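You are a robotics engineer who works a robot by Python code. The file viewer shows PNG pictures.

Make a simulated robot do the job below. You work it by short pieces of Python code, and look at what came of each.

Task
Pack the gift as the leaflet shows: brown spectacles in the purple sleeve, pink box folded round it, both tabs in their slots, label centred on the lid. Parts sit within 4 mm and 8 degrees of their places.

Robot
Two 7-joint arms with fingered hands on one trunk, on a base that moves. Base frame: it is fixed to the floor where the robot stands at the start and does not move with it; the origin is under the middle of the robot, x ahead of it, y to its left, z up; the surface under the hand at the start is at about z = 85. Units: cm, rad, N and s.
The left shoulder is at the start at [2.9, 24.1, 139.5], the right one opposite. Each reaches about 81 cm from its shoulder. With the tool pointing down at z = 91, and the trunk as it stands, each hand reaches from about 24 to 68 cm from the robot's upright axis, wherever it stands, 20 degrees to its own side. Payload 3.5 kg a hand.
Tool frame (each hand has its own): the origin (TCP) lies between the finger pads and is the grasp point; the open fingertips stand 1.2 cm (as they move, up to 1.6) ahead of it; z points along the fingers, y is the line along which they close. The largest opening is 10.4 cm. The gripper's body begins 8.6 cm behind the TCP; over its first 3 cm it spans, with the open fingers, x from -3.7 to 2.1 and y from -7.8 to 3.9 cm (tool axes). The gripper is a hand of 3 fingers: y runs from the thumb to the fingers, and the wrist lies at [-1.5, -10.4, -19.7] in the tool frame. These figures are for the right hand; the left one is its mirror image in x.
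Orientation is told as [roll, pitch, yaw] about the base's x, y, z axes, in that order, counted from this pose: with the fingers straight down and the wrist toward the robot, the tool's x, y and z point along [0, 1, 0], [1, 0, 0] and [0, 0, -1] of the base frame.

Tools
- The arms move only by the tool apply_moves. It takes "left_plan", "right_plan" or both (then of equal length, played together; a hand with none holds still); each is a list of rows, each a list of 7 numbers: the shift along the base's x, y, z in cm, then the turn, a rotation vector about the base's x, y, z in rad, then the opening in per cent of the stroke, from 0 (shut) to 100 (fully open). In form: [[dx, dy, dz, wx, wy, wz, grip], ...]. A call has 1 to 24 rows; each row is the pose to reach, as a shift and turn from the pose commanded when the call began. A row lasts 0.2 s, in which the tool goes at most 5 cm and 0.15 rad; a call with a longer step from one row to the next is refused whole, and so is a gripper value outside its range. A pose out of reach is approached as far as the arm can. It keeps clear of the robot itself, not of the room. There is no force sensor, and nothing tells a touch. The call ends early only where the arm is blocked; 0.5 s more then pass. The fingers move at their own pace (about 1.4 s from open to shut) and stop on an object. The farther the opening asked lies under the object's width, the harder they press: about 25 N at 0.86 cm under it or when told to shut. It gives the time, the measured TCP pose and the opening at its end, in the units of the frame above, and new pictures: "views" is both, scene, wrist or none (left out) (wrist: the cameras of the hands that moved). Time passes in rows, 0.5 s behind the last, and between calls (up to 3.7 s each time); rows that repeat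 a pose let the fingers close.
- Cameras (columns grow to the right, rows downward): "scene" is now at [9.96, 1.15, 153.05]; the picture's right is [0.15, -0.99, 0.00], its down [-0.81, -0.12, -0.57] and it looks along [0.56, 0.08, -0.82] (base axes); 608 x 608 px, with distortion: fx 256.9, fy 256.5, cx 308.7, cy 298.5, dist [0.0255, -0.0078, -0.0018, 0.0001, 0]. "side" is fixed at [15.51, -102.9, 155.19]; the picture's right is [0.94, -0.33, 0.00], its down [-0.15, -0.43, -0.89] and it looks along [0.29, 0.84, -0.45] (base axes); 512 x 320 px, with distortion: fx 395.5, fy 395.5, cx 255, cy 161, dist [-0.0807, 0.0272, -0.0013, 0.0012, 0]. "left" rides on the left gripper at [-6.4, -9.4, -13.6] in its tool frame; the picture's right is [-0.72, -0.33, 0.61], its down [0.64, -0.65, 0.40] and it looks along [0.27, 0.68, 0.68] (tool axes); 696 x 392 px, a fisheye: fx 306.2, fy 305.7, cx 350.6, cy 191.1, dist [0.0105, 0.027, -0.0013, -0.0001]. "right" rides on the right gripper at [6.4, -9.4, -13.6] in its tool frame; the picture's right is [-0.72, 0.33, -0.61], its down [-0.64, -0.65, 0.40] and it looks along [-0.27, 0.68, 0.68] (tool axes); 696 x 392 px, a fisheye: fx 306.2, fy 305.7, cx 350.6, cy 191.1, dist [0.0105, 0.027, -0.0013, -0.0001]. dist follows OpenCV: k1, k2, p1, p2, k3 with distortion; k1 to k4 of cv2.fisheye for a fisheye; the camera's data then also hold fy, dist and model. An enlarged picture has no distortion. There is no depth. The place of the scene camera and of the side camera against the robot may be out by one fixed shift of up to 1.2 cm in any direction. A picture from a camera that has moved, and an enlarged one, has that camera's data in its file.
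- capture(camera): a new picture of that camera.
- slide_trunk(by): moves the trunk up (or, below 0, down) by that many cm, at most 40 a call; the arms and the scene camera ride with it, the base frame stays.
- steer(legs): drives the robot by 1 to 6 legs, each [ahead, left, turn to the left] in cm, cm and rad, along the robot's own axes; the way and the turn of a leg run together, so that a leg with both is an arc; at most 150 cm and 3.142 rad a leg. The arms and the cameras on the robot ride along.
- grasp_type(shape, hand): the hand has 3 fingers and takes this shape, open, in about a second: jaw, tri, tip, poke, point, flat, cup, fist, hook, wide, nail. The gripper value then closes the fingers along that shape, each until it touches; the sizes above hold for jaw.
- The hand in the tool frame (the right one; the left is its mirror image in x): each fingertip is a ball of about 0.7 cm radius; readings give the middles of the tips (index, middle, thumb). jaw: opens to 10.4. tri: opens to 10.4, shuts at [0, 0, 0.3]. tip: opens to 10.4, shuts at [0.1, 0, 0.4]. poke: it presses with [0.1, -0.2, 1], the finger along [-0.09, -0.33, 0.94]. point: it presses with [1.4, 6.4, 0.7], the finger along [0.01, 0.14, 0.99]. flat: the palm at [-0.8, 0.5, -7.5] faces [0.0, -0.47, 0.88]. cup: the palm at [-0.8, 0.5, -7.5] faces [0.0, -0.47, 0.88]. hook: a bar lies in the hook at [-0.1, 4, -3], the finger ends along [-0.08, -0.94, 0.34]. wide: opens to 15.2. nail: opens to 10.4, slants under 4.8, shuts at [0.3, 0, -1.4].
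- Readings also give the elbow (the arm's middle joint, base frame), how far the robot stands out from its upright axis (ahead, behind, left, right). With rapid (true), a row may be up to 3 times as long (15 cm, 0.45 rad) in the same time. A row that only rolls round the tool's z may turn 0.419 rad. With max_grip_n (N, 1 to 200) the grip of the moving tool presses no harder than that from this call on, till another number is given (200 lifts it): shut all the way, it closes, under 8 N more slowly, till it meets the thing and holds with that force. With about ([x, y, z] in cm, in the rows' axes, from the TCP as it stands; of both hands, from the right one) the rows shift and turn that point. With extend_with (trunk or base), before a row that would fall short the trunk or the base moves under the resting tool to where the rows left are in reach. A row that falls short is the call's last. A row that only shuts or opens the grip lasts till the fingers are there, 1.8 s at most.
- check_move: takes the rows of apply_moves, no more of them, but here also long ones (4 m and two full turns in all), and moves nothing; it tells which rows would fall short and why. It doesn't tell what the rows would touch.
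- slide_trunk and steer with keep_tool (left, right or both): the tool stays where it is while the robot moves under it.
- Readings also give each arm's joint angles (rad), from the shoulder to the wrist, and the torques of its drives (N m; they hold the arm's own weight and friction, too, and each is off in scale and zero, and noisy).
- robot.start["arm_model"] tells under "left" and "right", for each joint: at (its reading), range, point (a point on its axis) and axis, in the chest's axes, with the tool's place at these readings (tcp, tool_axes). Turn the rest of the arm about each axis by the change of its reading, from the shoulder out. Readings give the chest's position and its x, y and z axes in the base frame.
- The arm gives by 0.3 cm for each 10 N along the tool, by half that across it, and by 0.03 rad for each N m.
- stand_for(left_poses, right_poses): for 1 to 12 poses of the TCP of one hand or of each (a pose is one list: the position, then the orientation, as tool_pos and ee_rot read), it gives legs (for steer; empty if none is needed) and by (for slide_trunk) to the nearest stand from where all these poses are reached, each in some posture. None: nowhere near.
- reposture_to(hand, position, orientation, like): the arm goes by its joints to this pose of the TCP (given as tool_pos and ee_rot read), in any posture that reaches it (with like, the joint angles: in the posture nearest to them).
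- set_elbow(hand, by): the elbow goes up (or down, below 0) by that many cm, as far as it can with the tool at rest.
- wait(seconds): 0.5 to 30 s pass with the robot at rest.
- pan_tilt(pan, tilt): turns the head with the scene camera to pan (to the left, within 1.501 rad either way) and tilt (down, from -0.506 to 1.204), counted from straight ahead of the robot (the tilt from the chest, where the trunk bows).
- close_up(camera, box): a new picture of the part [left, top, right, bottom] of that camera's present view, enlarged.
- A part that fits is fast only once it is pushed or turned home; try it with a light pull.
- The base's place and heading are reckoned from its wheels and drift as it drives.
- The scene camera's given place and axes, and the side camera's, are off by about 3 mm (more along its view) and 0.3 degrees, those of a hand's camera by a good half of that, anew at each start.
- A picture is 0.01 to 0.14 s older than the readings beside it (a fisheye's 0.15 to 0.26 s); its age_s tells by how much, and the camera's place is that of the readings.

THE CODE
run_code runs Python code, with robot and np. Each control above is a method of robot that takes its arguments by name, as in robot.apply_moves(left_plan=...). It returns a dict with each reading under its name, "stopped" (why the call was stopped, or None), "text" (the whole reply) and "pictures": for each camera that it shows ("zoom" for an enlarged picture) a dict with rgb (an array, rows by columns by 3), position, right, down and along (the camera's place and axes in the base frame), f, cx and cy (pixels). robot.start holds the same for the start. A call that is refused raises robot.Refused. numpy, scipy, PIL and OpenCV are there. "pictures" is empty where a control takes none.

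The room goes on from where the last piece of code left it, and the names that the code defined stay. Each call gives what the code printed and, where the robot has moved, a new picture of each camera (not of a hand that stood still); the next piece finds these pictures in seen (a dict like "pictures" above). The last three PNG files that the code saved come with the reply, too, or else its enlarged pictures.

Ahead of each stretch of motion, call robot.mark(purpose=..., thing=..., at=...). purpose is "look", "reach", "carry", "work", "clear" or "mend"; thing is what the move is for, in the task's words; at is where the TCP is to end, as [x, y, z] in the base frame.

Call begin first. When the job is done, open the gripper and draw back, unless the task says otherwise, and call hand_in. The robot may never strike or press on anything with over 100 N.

Request:
begin()

```text
The code runs in /workdir/runs/start0.
t: 0.0
left_tool_pos: [36.31, 19.0, 113.07]
left_ee_rot: [0.001, 0.0, 0.0]
left_gripper_width: 10.39
left_shape: jaw
left_fingertips: [[-0.6, 5.83, 0.3], [1.05, 5.89, 0.41], [-0.01, -5.84, 0.17]]
left_joint angles: [0.218, 0.225, -0.271, 2.489, 0.086, -1.991, 0.377]
left_joint torques: [6.39, 0.6, 1.67, 3.43, -0.17, 0.6, 0.02]
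left_elbow: [11.38, 30.12, 111.15]
right_tool_pos: [41.62, -21.69, 110.99]
right_ee_rot: [0.0, 0.002, -0.001]
right_gripper_width: 10.36
right_shape: jaw
right_fingertips: [[0.63, 5.75, 0.31], [-1.07, 5.96, 0.31], [-0.01, -5.89, 0.22]]
right_joint angles: [0.248, 0.216, -0.152, 2.274, 0.136, -1.817, 0.262]
right_joint torques: [7.45, 1.15, 1.39, 4.01, -0.13, 0.55, 0.03]
right_elbow: [12.23, -30.1, 111.5]
trunk travel left (down, up): [-49.0, 26.4]
robot x, y, heading: [-0.51, 0.14, 0.002]
stands out: [49.3, 24.0, 36.2, 35.9]
chest position: [0.95, 0.04, 139.75]
chest axes: [[0.9997, 0.0, -0.0256], [0.0, 1.0, 0.0], [0.0256, 0.0, 0.9997]]
head pan, tilt: [0.147, 0.967]
at 0 s; pictures: scene, right, left, side
```

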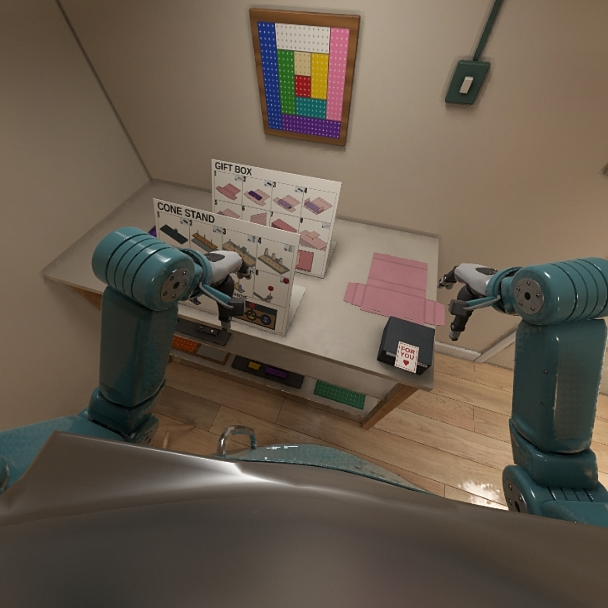

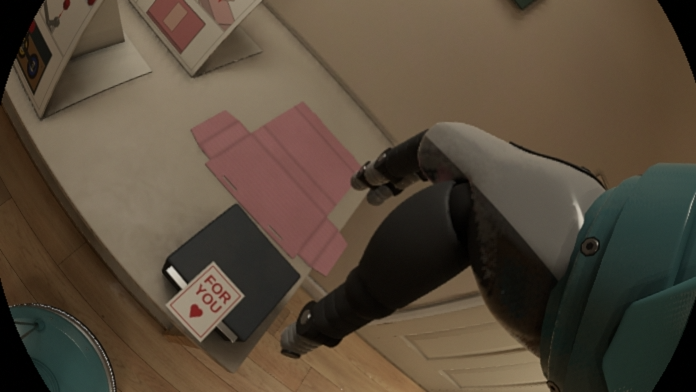

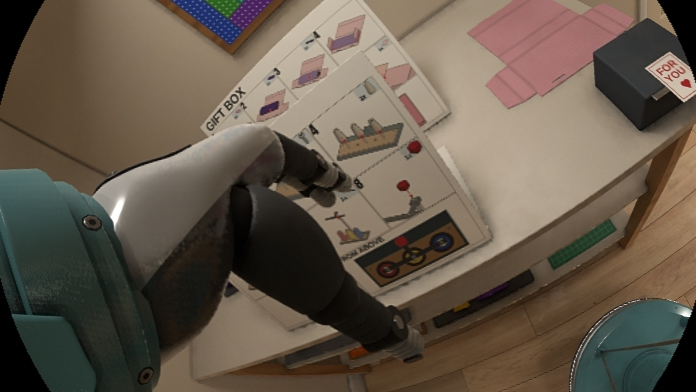

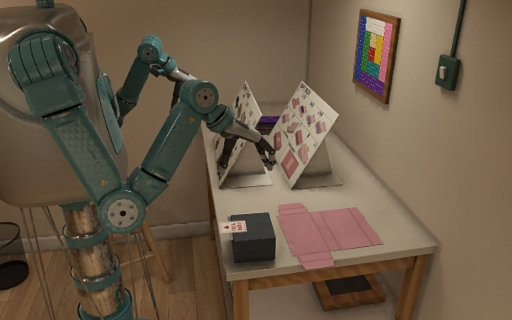

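```python
from PIL import Image
import os
print(os.getcwd())
print(robot.start.keys())
print(robot.start["arm_model"])
for k,v in robot.start['pictures'].items():
    print(k,{a:b for a,b in v.items() if a!='rgb'})
r=robot.close_up(camera='scene',box=[200,150,350,300]); Image.fromarray(r['pictures']['zoom']['rgb']).save('a.png'); print(r['text'])
r=robot.close_up(camera='side',box=[190,70,360,200]); Image.fromarray(r['pictures']['zoom']['rgb']).save('b.png')
r=robot.close_up(camera='scene',box=[330,240,470,380]); Image.fromarray(r['pictures']['zoom']['rgb']).save('c.png')
```

```text
/workdir/runs/start0
dict_keys(['stopped', 'text', 't', 'left_tool_pos', 'left_ee_rot', 'left_gripper_width', 'left_shape', 'left_fingertips', 'left_joint angles', 'left_joint torques', 'left_elbow', 'right_tool_pos', 'right_ee_rot', 'right_gripper_width', 'right_shape', 'right_fingertips', 'right_joint angles', 'right_joint torques', 'right_elbow', 'trunk travel left (down, up)', 'robot x, y, heading', 'stands out', 'chest position', 'chest axes', 'head pan, tilt', 'pictures', 'arm_model'])
{'left': {'at': [0.21886, 0.22602, -0.2707, 2.48901, 0.08482, -1.9909, 0.37717], 'range': [[-1.15192, 2.96706], [-0.40143, 2.56563], [-2.56563, 2.56563], [0.03491, 2.51327], [-2.86234, 2.86234], [-2.00713, 2.00713], [-3.00197, 3.00197]], 'point': [[2.0, 17.35, 0.0], [2.0, 24.05, 0.0], [3.92, 26.08, -8.61], [11.12, 30.06, -28.26], [17.33, 26.86, -22.02], [25.11, 20.49, -5.98], [28.53, 20.49, -10.29]], 'axis': [[0.0, -1.0, 0.0], [0.9761, 0.0, 0.2172], [-0.2117, -0.2241, 0.9513], [-0.2141, -0.9391, -0.2688], [-0.4109, 0.3363, -0.8474], [-0.2885, -0.9297, -0.2291], [-0.622, 0.0001, 0.783]], 'slides': [False, False, False, False, False, False, False], 'tcp': [36.05, 18.98, -25.43], 'tool_axes': [[0.0001, 1.0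, 0.0], [0.9997, -0.0001, 0.0255], [0.0255, 0.0, -0.9997]]}, 'right': {'at': [0.24801, 0.2166, -0.15149, 2.27399, 0.13648, -1.81654, 0.26197], 'range': [[-1.15192, 2.96706], [-0.40143, 2.56563], [-2.56563, 2.56563], [0.03491, 2.51327], [-2.86234, 2.86234], [-2.00713, 2.00713], [-3.00197, 3.00197]], 'point': [[2.0, -17.35, 0.0], [2.0, -24.05, 0.0], [4.17, -26.0, -8.57], [12.01, -30.11, -27.95], [19.51, -28.07, -22.74], [30.53, -23.31, -8.1], [33.95, -23.31, -12.41]], 'axis': [[0.0, -1.0, 0.0], [-0.9694, 0.0, -0.2455], [0.2397, -0.2149, -0.9467], [0.0942, -0.9654, 0.243], [0.5821, 0.2515, 0.7733], [0.2031, -0.9658, 0.1611], [0.6221, 0.0002, -0.7829]], 'slides': [False, False, False, False, False, False, False], 'tcp': [41.48, -21.79, -27.55], 'tool_axes': [[-0.0004, 1.0, 0.0], [0.9997, 0.0004, 0.0257], [0.0257, 0.0, -0.9997]]}}
scene {'position': array([  9.96,   1.15, 153.05]), 'right': array([ 0.146 , -0.9893,  0.    ]), 'down': array([-0.8144, -0.1202, -0.5678]), 'along': array([ 0.5617,  0.0829, -0.8232]), 'f': 256.9, 'cx': 308.7, 'cy': 298.5, 'fy': 256.5, 'dist': array([ 0.0255, -0.0078, -0.0018,  0.0001,  0.    ]), 'model': 'radial', 'age_s': 0.037}
right {'position': array([ 32.31, -15.29, 124.44]), 'right': array([ 0.3253, -0.7192,  0.614 ]), 'down': array([-0.6523, -0.6407, -0.4049]), 'along': array([ 0.6846, -0.2688, -0.6776]), 'f': 306.2, 'cx': 350.6, 'cy': 191.1, 'fy': 305.7, 'dist': array([ 0.0105,  0.027 , -0.0013, -0.0001]), 'model': 'fisheye', 'age_s': 0.157}
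left {'position': array([ 26.99,  12.61, 126.75]), 'right': array([-0.3258, -0.7187, -0.6142]), 'down': array([-0.6524,  0.6411, -0.4042]), 'along': array([ 0.6844,  0.269 , -0.6777]), 'f': 306.2, 'cx': 350.6, 'cy': 191.1, 'fy': 305.7, 'dist': array([ 0.0105,  0.027 , -0.0013, -0.0001]), 'model': 'fisheye', 'age_s': 0.174}
side {'position': array([  15.51, -102.9 ,  155.19]), 'right': array([ 0.9437, -0.3309,  0.    ]), 'down': array([-0.15  , -0.4276, -0.8914]), 'along': array([ 0.295 ,  0.8412, -0.4531]), 'f': 395.5, 'cx': 255.0, 'cy': 161.0, 'fy': 395.5, 'dist': array([-0.0807,  0.0272, -0.0013,  0.0012,  0.    ]), 'model': 'radial', 'age_s': 0.087}
4.07 times; it has an f, cx and cy of its own
at 0 s; pictures: a.png, b.png, c.png
```

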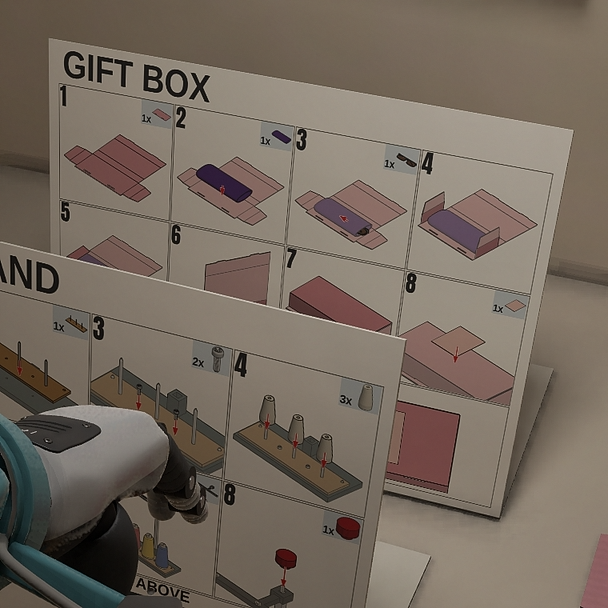

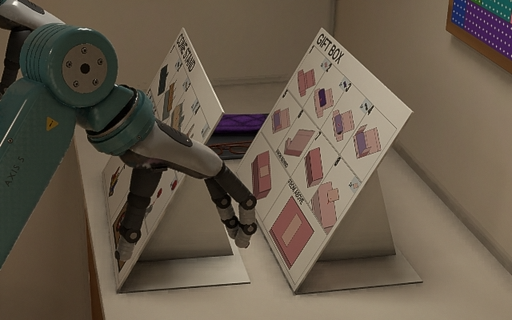

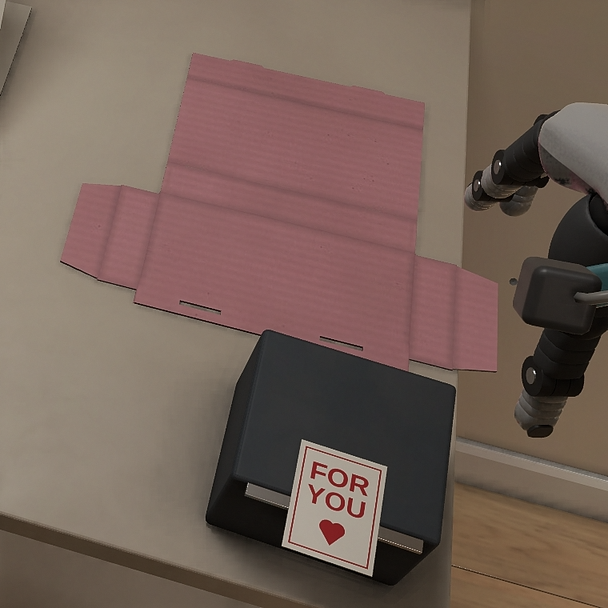

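```python
def zoom(cam,box,name=None):
    r=robot.close_up(camera=cam,box=box); p=r['pictures']['zoom']
    if name: Image.fromarray(p['rgb']).save(name)
    return p
zoom('scene',[210,168,280,238],'a.png')
zoom('scene',[270,180,340,250],'b.png')
zoom('side',[265,85,345,190],'c.png')
```

```text
at 0 s; pictures: a.png, b.png, c.png
```

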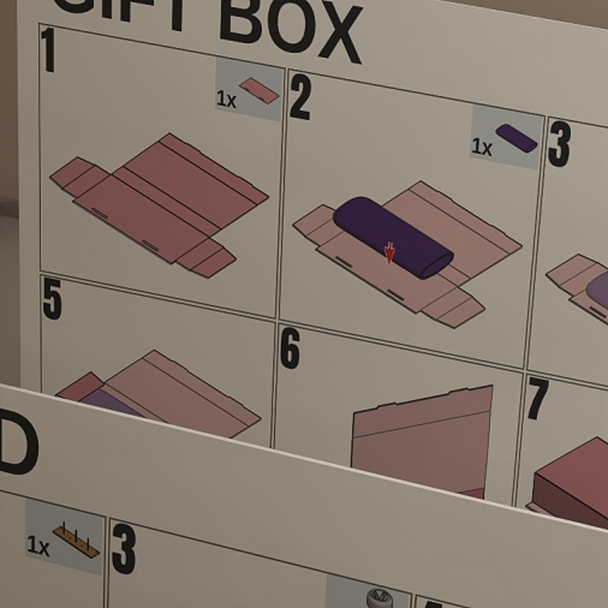

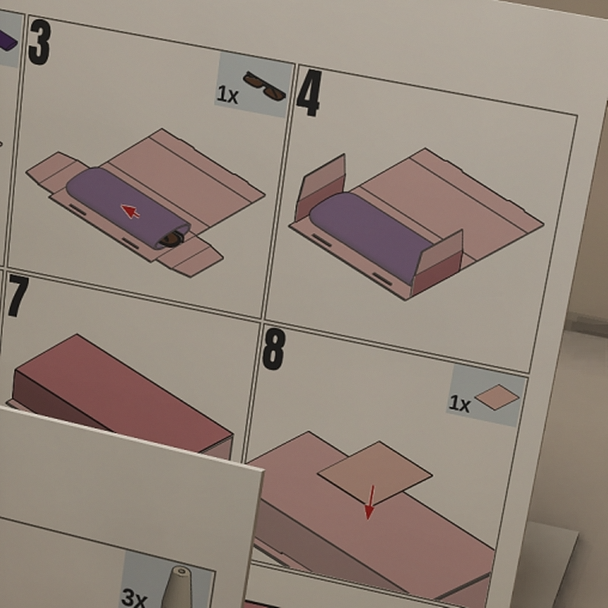

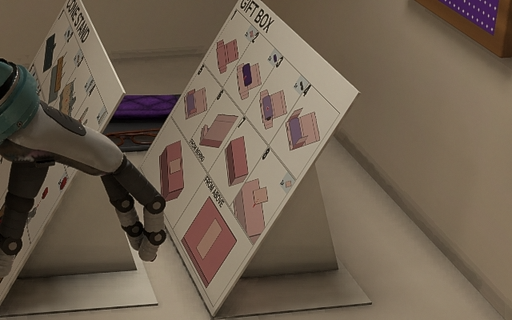

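```python
zoom('side',[250,108,290,140],'a.png')
zoom('side',[268,125,318,180],'b.png')
zoom('left',[290,0,460,140],'c.png')
```

```text
at 0 s; pictures: a.png, b.png, c.png
```

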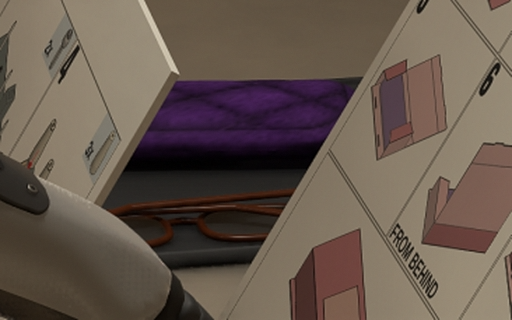

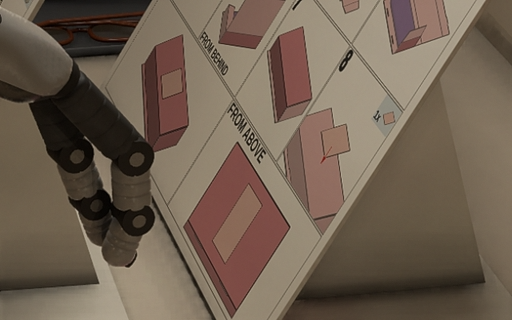

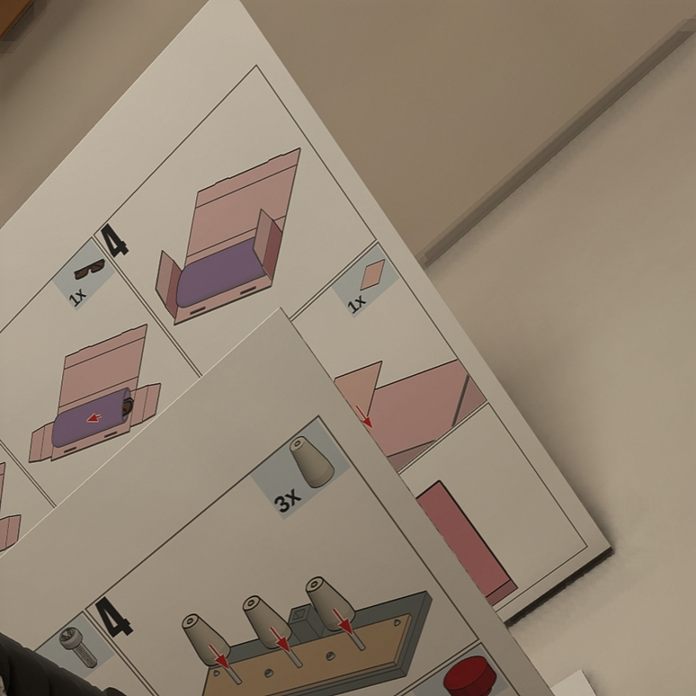

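```python
import cv2
from scipy.spatial.transform import Rotation as Rot
np.set_printoptions(precision=2,suppress=True,linewidth=150)
def ray(p,uv):
    uv=np.array(uv,float).reshape(-1,1,2)
    K=np.array([[p['f'],0,p['cx']],[0,p.get('fy',p['f']),p['cy']],[0,0,1.]])
    d=p.get('dist',None)
    if d is None: n=cv2.undistortPoints(uv,K,None)
    elif p.get('model')=='fisheye': n=cv2.fisheye.undistortPoints(uv,K,np.array(d,float))
    else: n=cv2.undistortPoints(uv,K,np.array(d,float))
    n=n.reshape(-1,2)
    v=n[:,0:1]*p['right']+n[:,1:2]*p['down']+p['along']
    return v/np.linalg.norm(v,axis=1,keepdims=True)
def onz(p,uv,z):
    v=ray(p,uv); t=(z-p['position'][2])/v[:,2]
    return np.squeeze(p['position']+v*t[:,None])
def proj(p,X):
    X=np.array(X,float).reshape(-1,3)-p['position']
    c=np.stack([X@p['right'],X@p['down'],X@p['along']],1)
    K=np.array([[p['f'],0,p['cx']],[0,p.get('fy',p['f']),p['cy']],[0,0,1.]])
    d=p.get('dist',None)
    if d is not None and p.get('model')=='fisheye':
        r=np.hypot(c[:,0],c[:,1]); th=np.arctan2(r,c[:,2])
        td=th*(1+d[0]*th**2+d[1]*th**4+d[2]*th**6+d[3]*th**8)
        s=td/np.maximum(r,1e-9)
        return np.stack([K[0,0]*c[:,0]*s+K[0,2],K[1,1]*c[:,1]*s+K[1,2]],1)
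    x=c[:,0]/c[:,2]; y=c[:,1]/c[:,2]
    if d is not None:
        r2=x*x+y*y; k=1+d[0]*r2+d[1]*r2**2+d[4]*r2**3
        x,y=x*k+2*d[2]*x*y+d[3]*(r2+2*x*x), y*k+d[2]*(r2+2*y*y)+2*d[3]*x*y
    return np.stack([K[0,0]*x+K[0,2],K[1,1]*y+K[1,2]],1)
def tri(*obs):
    A=np.zeros((3,3));b=np.zeros(3);L=[]
    for p,uv in obs:
        v=ray(p,uv)[0];M=np.eye(3)-np.outer(v,v);A+=M;b+=M@p['position'];L.append((M,p['position']))
    X=np.linalg.solve(A,b)
    return X,np.array([np.linalg.norm(M@(X-o)) for M,o in L])
def ortho(p,O,U,V,nu,nv,s):
    # picture on plane O+u*U+v*V, s px per cm
    u,v=np.meshgrid(np.arange(int(nu*s))/s,np.arange(int(nv*s))/s)
    X=np.array(O)+u[...,None]*np.array(U)+v[...,None]*np.array(V)
    q=proj(p,X.reshape(-1,3)).reshape(u.shape+(2,)).astype(np.float32)
    return cv2.remap(p['rgb'],q[...,0],q[...,1],cv2.INTER_CUBIC)
S0=robot.start['pictures']
zs=zoom('side',[255,78,345,192]); print({a:b for a,b in zs.items() if a!='rgb'}, zs['rgb'].shape)
Image.fromarray(zs['rgb']).save('a.png')
print(tri((S0['scene'],[212,160]),(S0['side'],[302,81])))
print(tri((S0['scene'],[341,181]),(S0['side'],[339,114])))
print(tri((S0['scene'],[323,278]),(S0['side'],[291,188])))
```

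```text
{'position': array([  15.51, -102.9 ,  155.19]), 'right': array([ 0.94, -0.33,  0.  ]), 'down': array([-0.15, -0.43, -0.89]), 'along': array([ 0.29,  0.84, -0.45]), 'f': 1103.4, 'cx': 129.6, 'cy': 232.9, 'age_s': 0.087} (320, 512, 3)
(array([ 87.71,  43.67, 110.19]), array([0.1, 0.1]))
(array([ 81.23,   2.21, 110.75]), array([0.08, 0.08]))
(array([66.25,  4.47, 84.44]), array([0.23, 0.23]))
at 0 s; pictures: a.png
```

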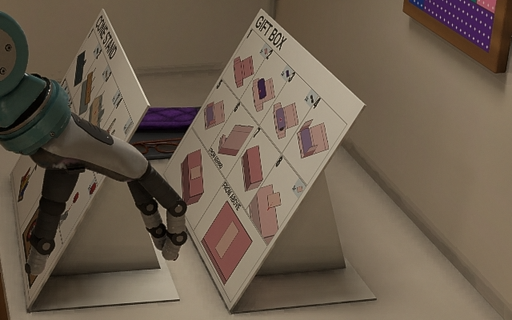

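```python
A=np.array([87.71,43.67,110.19]);B=np.array([81.23,2.21,110.75]);C=np.array([66.25,4.47,84.44])
U=(B-A)/np.linalg.norm(B-A);V=(C-B)/np.linalg.norm(C-B)
def mosaic(cam,O,U,V,nu,nv,s,tiles):
    out=np.zeros((int(nv*s),int(nu*s),3),np.uint8)
    for b in tiles:
        p=zoom(cam,b); o=ortho(p,O,U,V,nu,nv,s)
        q=dict(p); q['rgb']=np.full(p['rgb'].shape,255,np.uint8); m=cv2.erode(ortho(q,O,U,V,nu,nv,s)[...,0],np.ones((5,5)))>250
        out[m]=o[m]
    return out
tiles=[[x,y,x+64,y+40] for x in (262,290) for y in (76,104,132,158)]
im=mosaic('side',A-U-V,U,V,44,33,30,tiles); Image.fromarray(im).save('a.png')
```

```text
at 0 s; pictures: a.png
```

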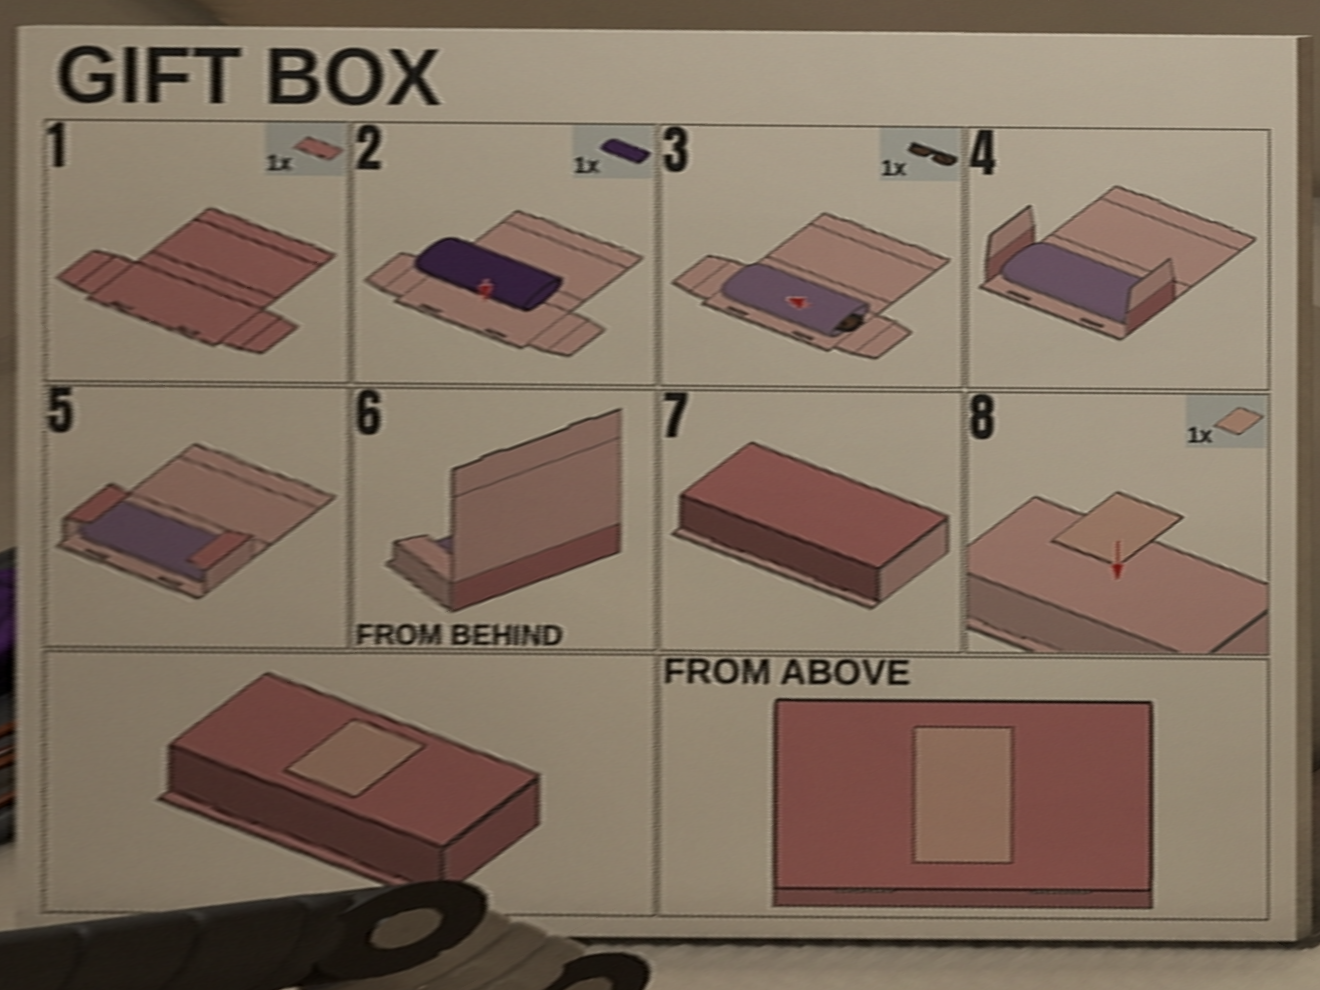

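```python
z1=zoom('scene',[338,240,448,350],'a.png')
z2=zoom('side',[270,195,390,275],'b.png')
z3=zoom('right',[160,90,370,300],'c.png')
```

```text
at 0 s; pictures: a.png, b.png, c.png
```

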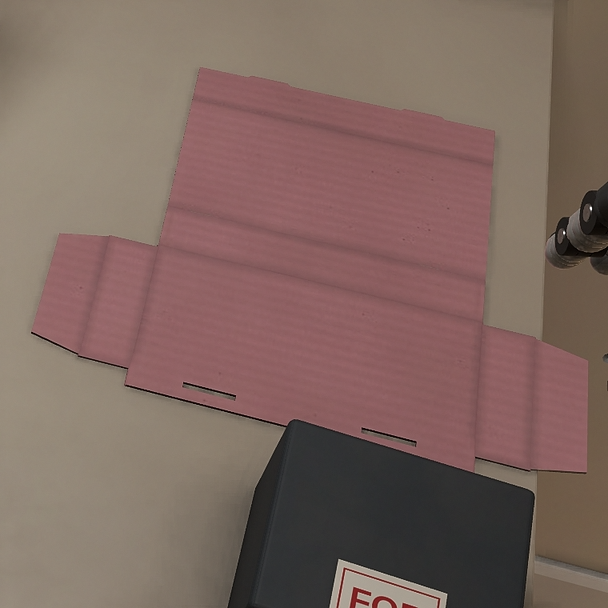

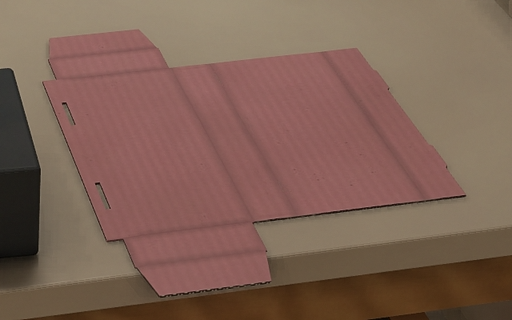

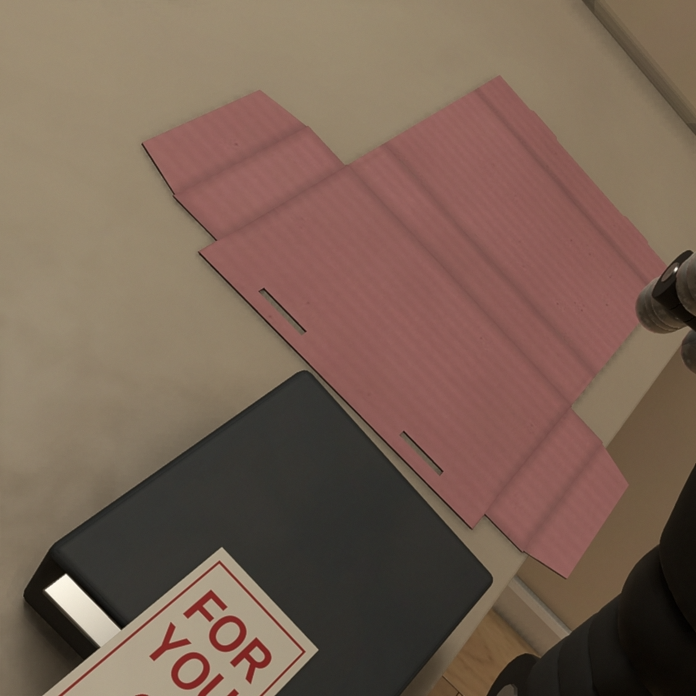

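```python
pts={'baseFL':((125,385),(42,82),(198,252)),'farL':((199,68),(358,48),(500,75)),'flapLfront':((31,332),(50,38),(142,144)),'flapLback':((59,234),(139,29),(260,90)),'flapRfront':((586,472),(160,295),(567,577)),'flapRback':((587,360),(271,281),(628,485))}
for k,(a,b,c) in pts.items():
    print(k,tri((z1,a),(z2,b)),tri((z1,a),(z3,c)),tri((z2,b),(z3,c)))
def grid(im,O,s,nu,nv,step=5):
    # O=(xmax,ymax); picture right = -y, down = -x
    im=im.copy()
    for y in np.arange(np.floor(O[1]/step)*step,O[1]-nu,-step):
        u=int((O[1]-y)*s); cv2.line(im,(u,0),(u,im.shape[0]),(0,255,255),1); cv2.putText(im,'%g'%y,(u+2,12),0,0.45,(255,255,0),1)
    for x in np.arange(np.floor(O[0]/step)*step,O[0]-nv,-step):
        v=int((O[0]-x)*s); cv2.line(im,(0,v),(im.shape[1],v),(0,255,255),1); cv2.putText(im,'%g'%x,(2,v-2),0,0.45,(255,255,0),1)
    return im
def top(p,xmax,ymax,nx,ny,z,s,step=5,name=None):
    im=ortho(p,[xmax,ymax,z],[0,-1,0],[-1,0,0],ny,nx,s)
    if step: im=grid(im,(xmax,ymax),s,ny,nx,step)
    if name: Image.fromarray(im).save(name)
    return im
top(S0['scene'],110,110,90,150,85,8,10,'a.png')
top(z1,80,2,36,40,85.1,25,5,'b.png')
top(z3,80,2,36,40,85.1,25,5,'c.png');
```

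```text
baseFL (array([55.45, -8.67, 83.9 ]), array([0.17, 0.17])) (array([55.88, -8.58, 84.24]), array([0.73, 0.73])) (array([56.13, -8.47, 84.15]), array([0.55, 0.55]))
farL (array([ 81.85, -12.8 ,  83.81]), array([0.27, 0.27])) (array([ 79.13, -12.6 ,  86.91]), array([0.7, 0.7])) (array([ 82.23, -12.89,  84.57]), array([0.54, 0.54]))
flapLfront (array([58.4 , -3.06, 83.91]), array([0.23, 0.23])) (array([58.71, -3.03, 84.32]), array([0.71, 0.71])) (array([59.  , -2.98, 84.3 ]), array([0.48, 0.48]))
flapLback (array([66.01, -4.25, 83.9 ]), array([0.22, 0.22])) (array([65.73, -4.31, 85.07]), array([0.75, 0.75])) (array([66.54, -4.27, 84.46]), array([0.54, 0.54]))
flapRfront (array([ 53.45, -33.98,  84.08]), array([0.26, 0.26])) (array([ 66.39, -44.21,  63.2 ]), array([0.37, 0.37])) (array([ 54.15, -33.89,  84.38]), array([0.5, 0.5]))
flapRback (array([ 61.06, -35.16,  84.03]), array([0.22, 0.22])) (array([ 47.07, -25.2 , 103.69]), array([0.65, 0.65])) (array([ 61.66, -35.1 ,  84.42]), array([0.5, 0.5]))
at 0 s; pictures: a.png, b.png, c.png
```

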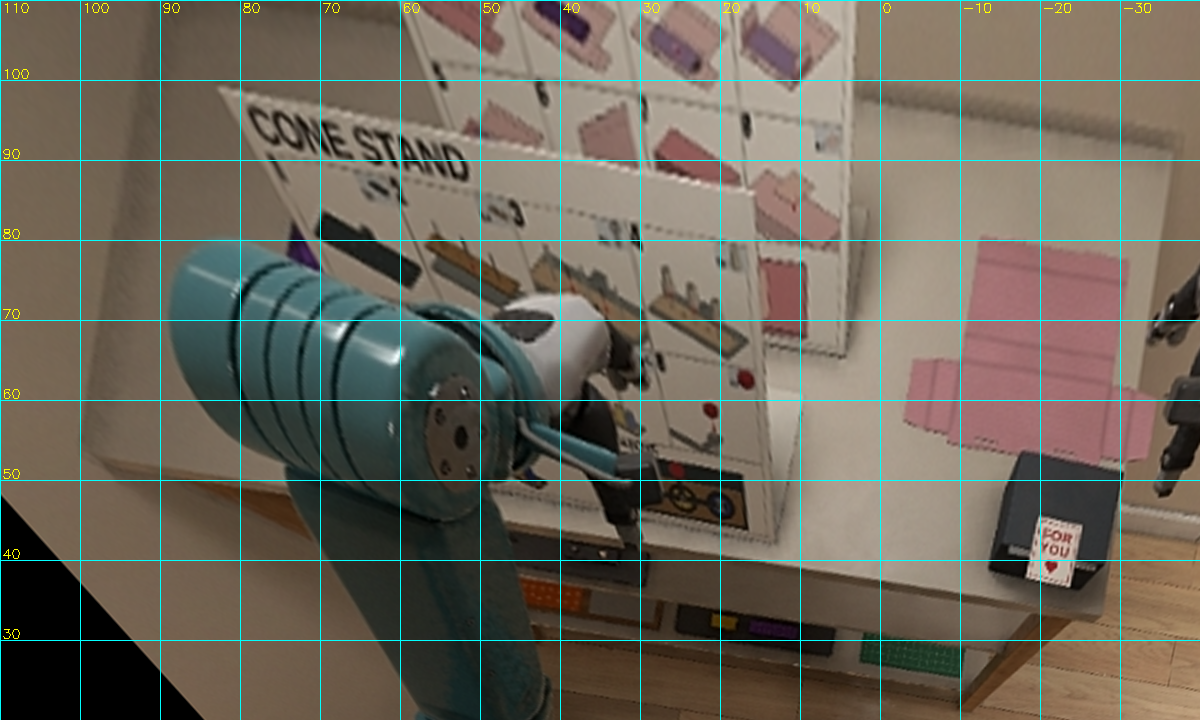

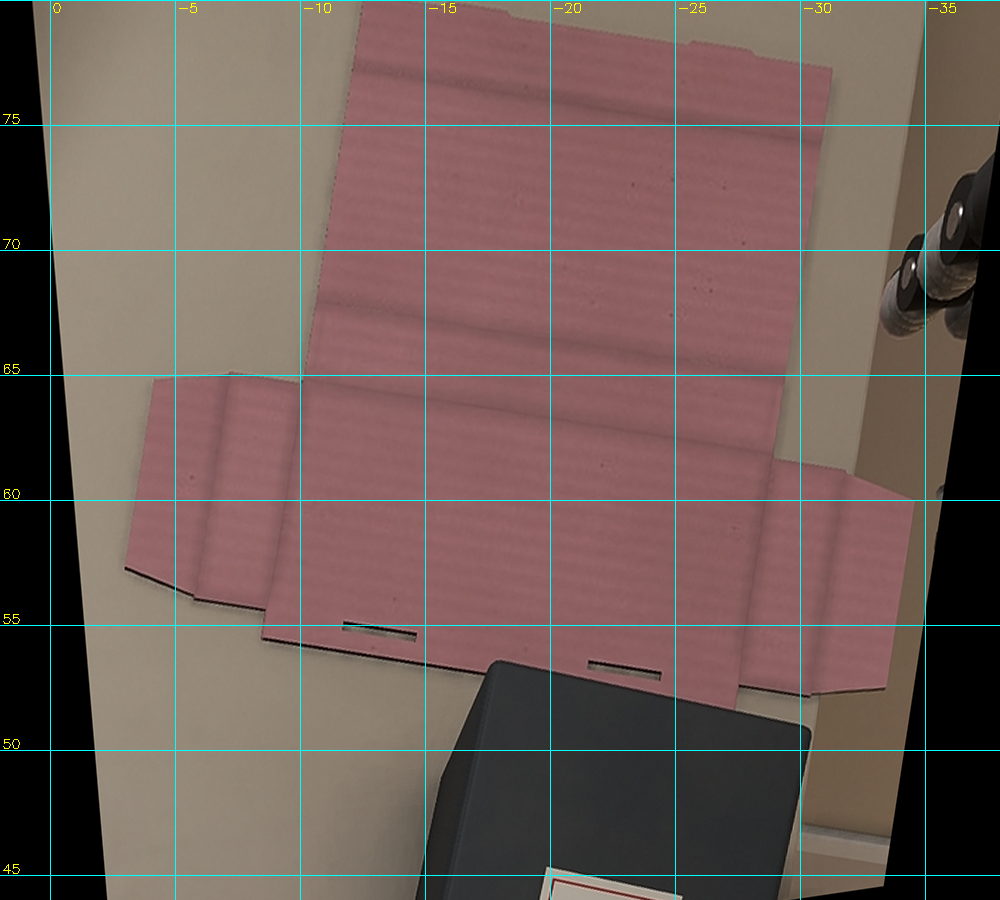

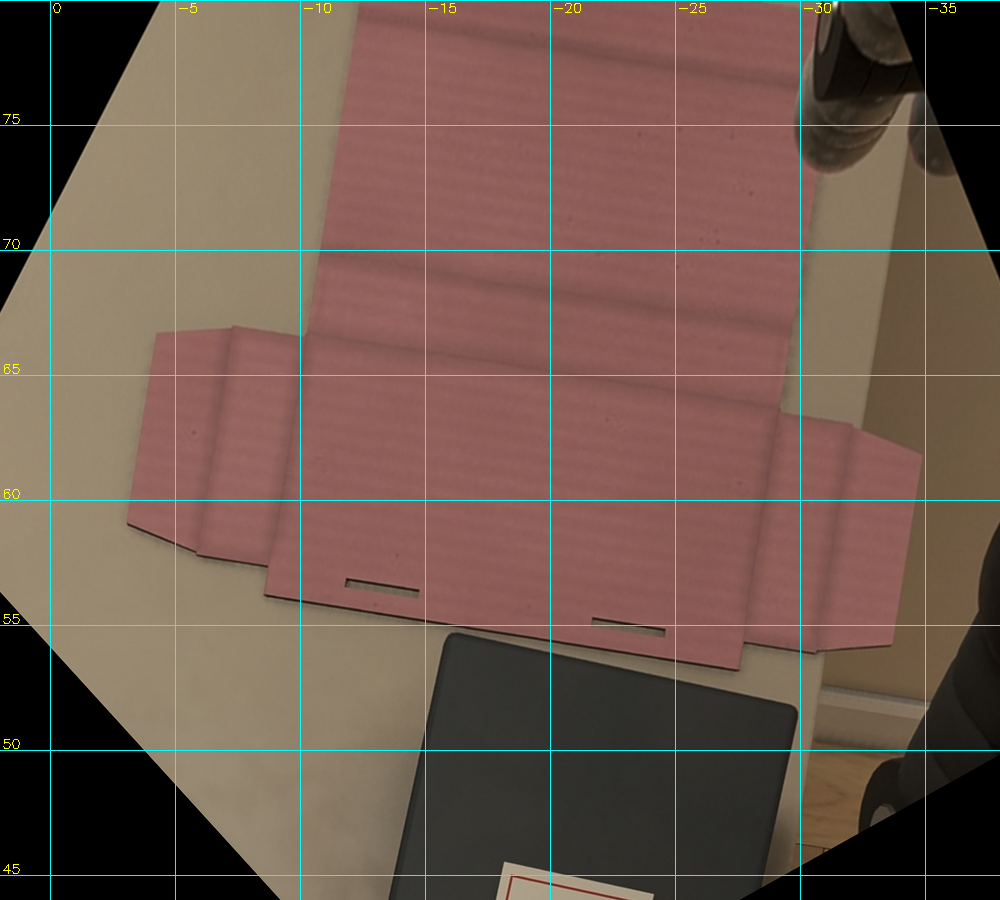

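```python
import time
z4=zoom('left',[455,0,696,150],'a.png')
z5=zoom('side',[210,200,290,270],'b.png')
z6=zoom('right',[150,195,320,380],'c.png')
```

```text
at 0 s; pictures: a.png, b.png, c.png
```

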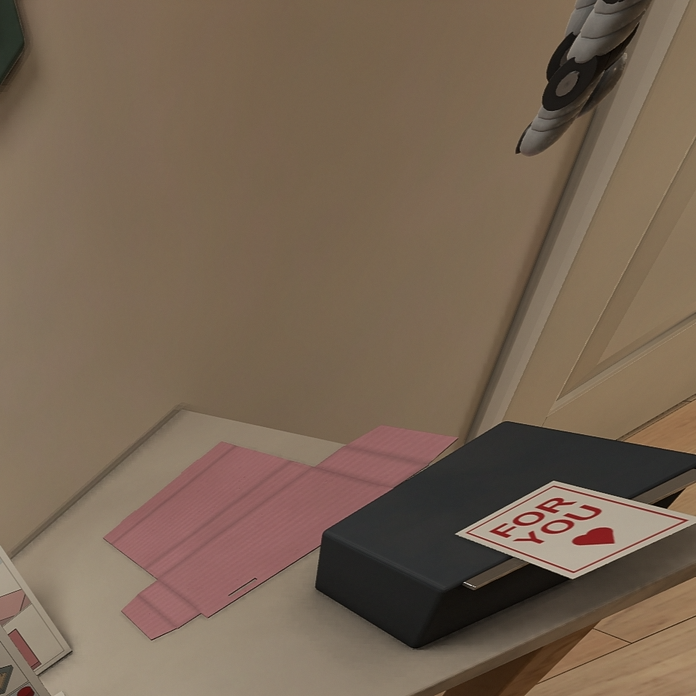

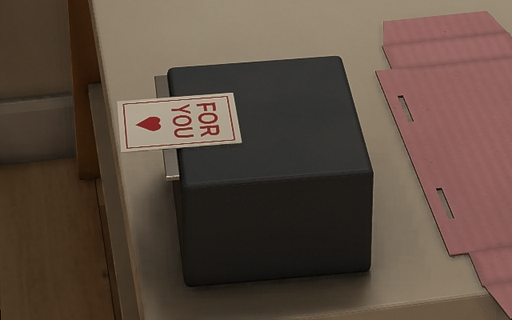

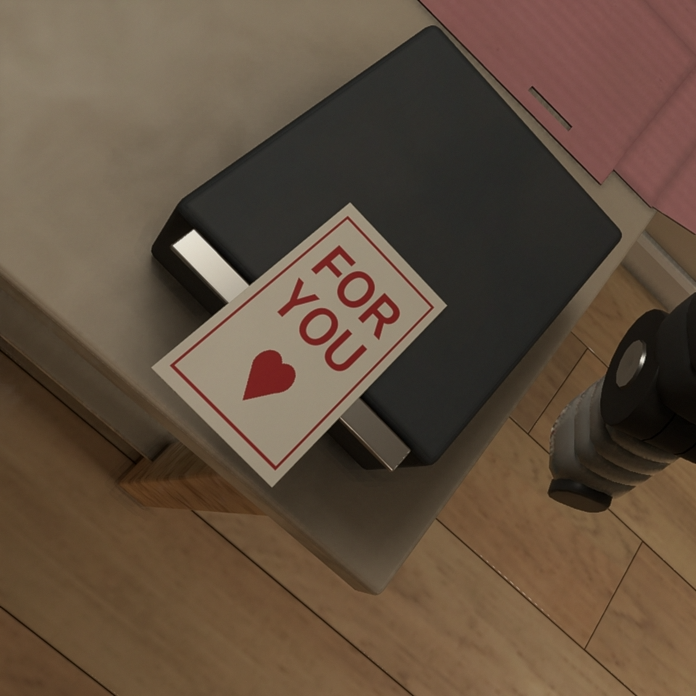

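```python
z7=zoom('scene',[365,300,445,380],'a.png')
P={}
for k,a,b in [('baseFL',(207,618),(198,252)),('farL',(104,539),(500,75)),('flapLfront',(151,640),(142,144)),('flapLback',(121,609),(260,90)),('flapRfront',(458,437),(567,577)),('flapRback',(380,426),(628,485))]:
    P[k],e=tri((z4,a),(z3,b)); print(k,P[k],e)
for k,a,b,c in [('labTL',(456,533),(350,203),(233,93)),('labTR',(553,481),(447,306),(241,142)),('labBL',(573,578),(152,368),(117,101))]:
    P[k],e=tri((z4,a),(z6,b)); print(k,P[k],e,tri((z6,b),(z5,c)))
for k,(a,b,c) in pts.items():
    print(k,proj(z1,P[k])-a,proj(z2,P[k])-b)
```

```text
baseFL [56.28 -8.53 84.75] [0.11 0.11]
farL [ 82.39 -12.81  84.76] [0.28 0.28]
flapLfront [59.19 -3.02 84.69] [0.11 0.11]
flapLback [66.64 -4.3  85.09] [0.04 0.04]
flapRfront [ 54.16 -33.67  85.05] [0.16 0.16]
flapRback [ 61.86 -35.01  84.76] [0.13 0.13]
labTL [ 42.92 -17.67  92.39] [0.14 0.14] (array([ 42.88, -17.68,  91.53]), array([0.46, 0.46]))
labTR [ 41.92 -22.57  92.25] [0.14 0.14] (array([ 41.76, -22.63,  91.65]), array([0.46, 0.46]))
labBL [ 36.14 -16.21  92.3 ] [0.14 0.14] (array([ 35.98, -16.16,  91.43]), array([0.4, 0.4]))
baseFL [[  0.68 -23.33]] [[  7.61 -10.48]]
farL [[  3.46 -19.87]] [[ 4.85 -8.46]]
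flapLfront [[  2.1  -22.25]] [[ 6.83 -8.07]]
flapLback [[  4.1  -23.54]] [[  5.9  -11.36]]
flapRfront [[  0.06 -25.17]] [[  5.6  -14.56]]
flapRback [[  1.17 -22.36]] [[  8.14 -10.58]]
at 0 s; pictures: a.png
```

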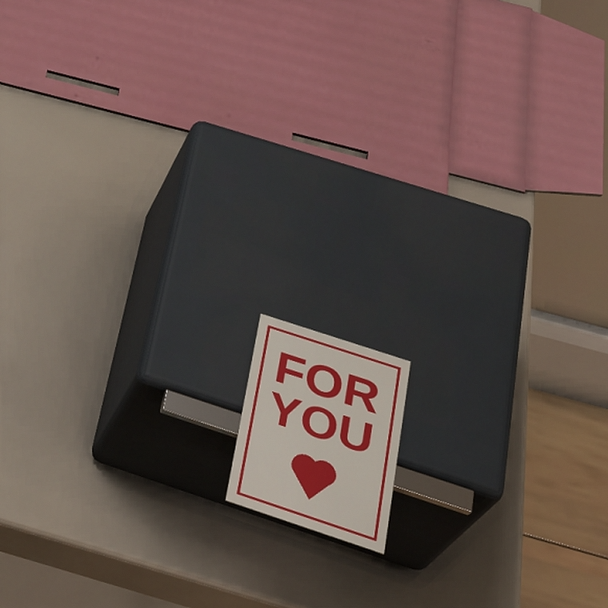

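```python
off_side=np.array([0.7,0.1,0.8]); off_scene=np.array([0.8,0.0,0.9])
def fix(p,o):
    q=dict(p); q['position']=p['position']+o; return q
sd=fix(S0['side'],off_side); sc=fix(S0['scene'],off_scene)
print(onz(sd,[[268,120],[268,132],[268,136]],86))
print(onz(sc,[[150,232],[42,275],[150,181],[434,389],[439,235]],84.9))
zoom('scene',[270,190,302,222],'a.png')
zoom('left',[288,50,340,102],'b.png')
zoom('scene',[130,205,180,255],'c.png');
```

```text
[[82.5  66.94 86.  ]
 [77.05 52.74 86.  ]
 [75.4  48.44 86.  ]]
[[ 80.09  74.33  84.9 ]
 [ 54.04  99.59  84.9 ]
 [113.02  91.26  84.9 ]
 [ 34.16 -28.46  84.9 ]
 [ 95.01 -37.74  84.9 ]]
at 0 s; pictures: a.png, b.png, c.png
```

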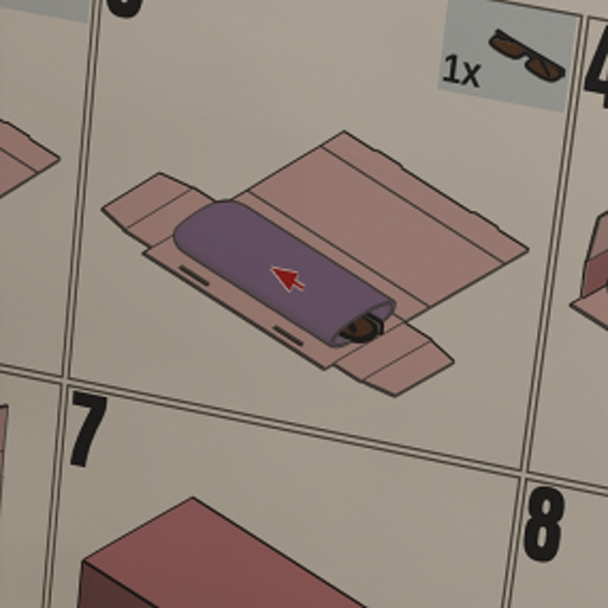

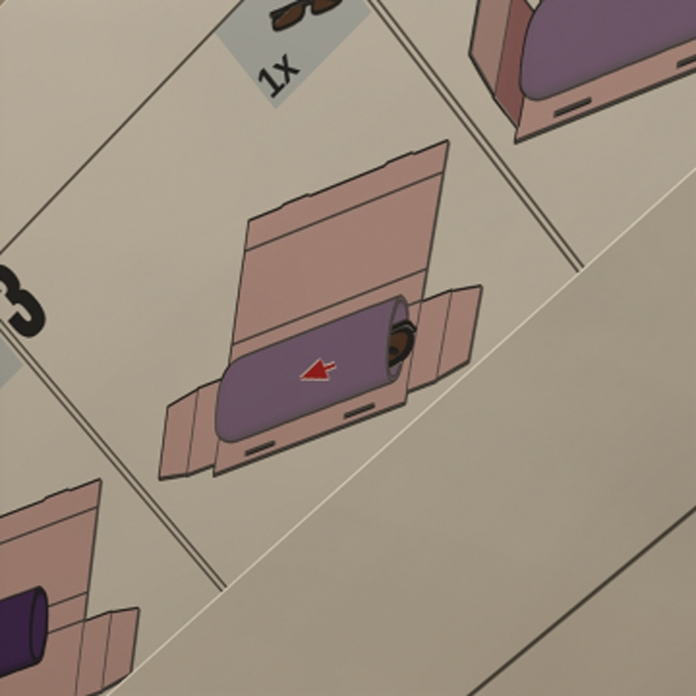

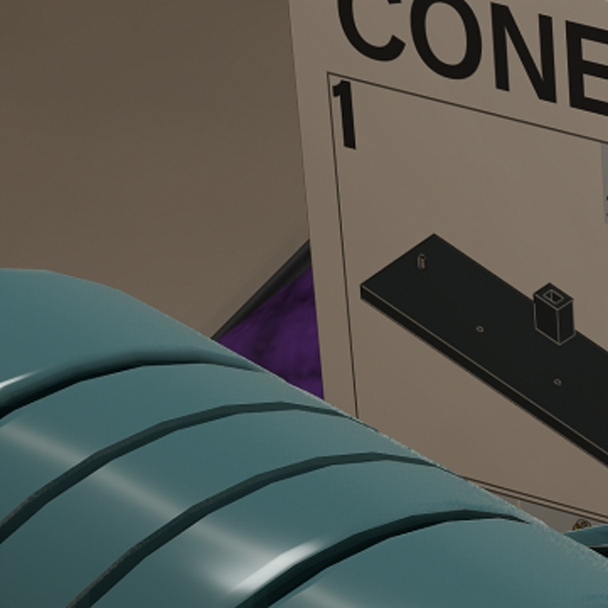

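```python
zq=zoom('side',[0,160,256,320],'a.png')
zoom('scene',[0,150,250,400],'b.png');
```

```text
at 0 s; pictures: a.png, b.png
```

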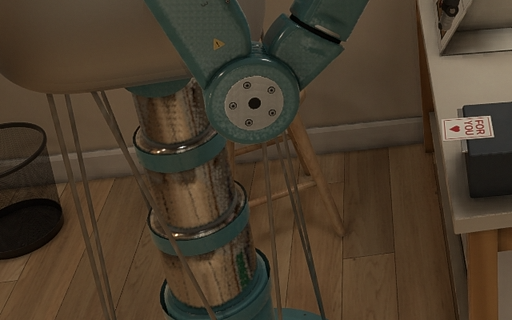

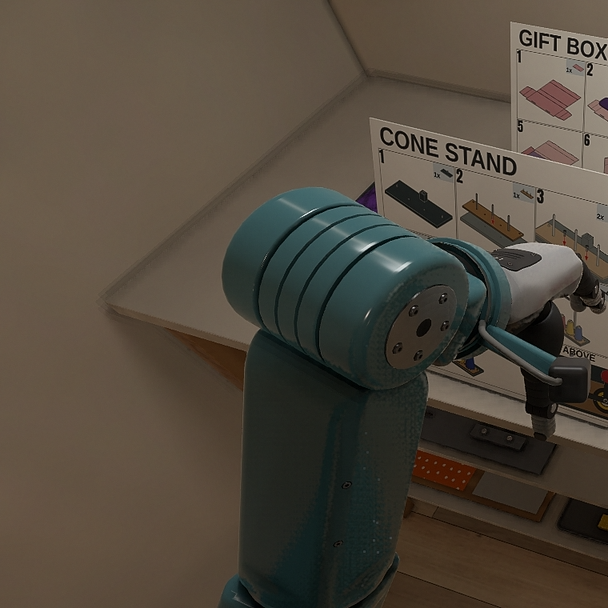

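```python
th=np.radians(-9.0); e1=np.array([np.cos(th),np.sin(th),0]); e2=np.array([-np.sin(th),np.cos(th),0]); ez=np.array([0,0,1.])
def T(X): X=np.array(X); return np.stack([X@e1,X@e2,X[...,2]],-1)
q=fix(zq,off_side)
for n,uv in [('stool foot',(341,234)),('wall foot',(380,147)),('wall foot2',(90,181)),('bin',(20,228))]:
    X=onz(q,uv,0); print(n,X,T(X))
print(T(onz(q,(315,180),20)),T(onz(q,(240,205),20)))
print(T(onz(sc,[[150,232],[42,275],[150,181],[434,389],[439,235]],84.9)))
print(T(np.array([P[k] for k in P])))
Image.fromarray(S0['side']['rgb']).resize((1536,960),Image.LANCZOS).save('a.png')
```

```text
stool foot [24.41 65.34  0.  ] [13.89 68.36  0.  ]
wall foot [ 42.24 101.01   0.  ] [ 25.92 106.38   0.  ]
wall foot2 [-45.94 114.01   0.  ] [-63.21 105.42   0.  ]
bin [-62.12  98.19   0.  ] [-76.71  87.26   0.  ]
[ 8.95 68.71 20.  ] [-9.77 62.16 20.  ]
[[ 67.48  85.94  84.9 ]
 [ 37.79 106.81  84.9 ]
 [ 97.35 107.81  84.9 ]
 [ 38.19 -22.76  84.9 ]
 [ 99.74 -22.41  84.9 ]]
[[ 56.92   0.38  84.75]
 [ 83.37   0.24  84.76]
 [ 58.93   6.27  84.69]
 [ 66.49   6.18  85.09]
 [ 58.76 -24.78  85.05]
 [ 66.57 -24.91  84.76]
 [ 45.16 -10.74  92.39]
 [ 44.93 -15.73  92.25]
 [ 38.23 -10.36  92.3 ]]
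at 0 s; pictures: a.png
```

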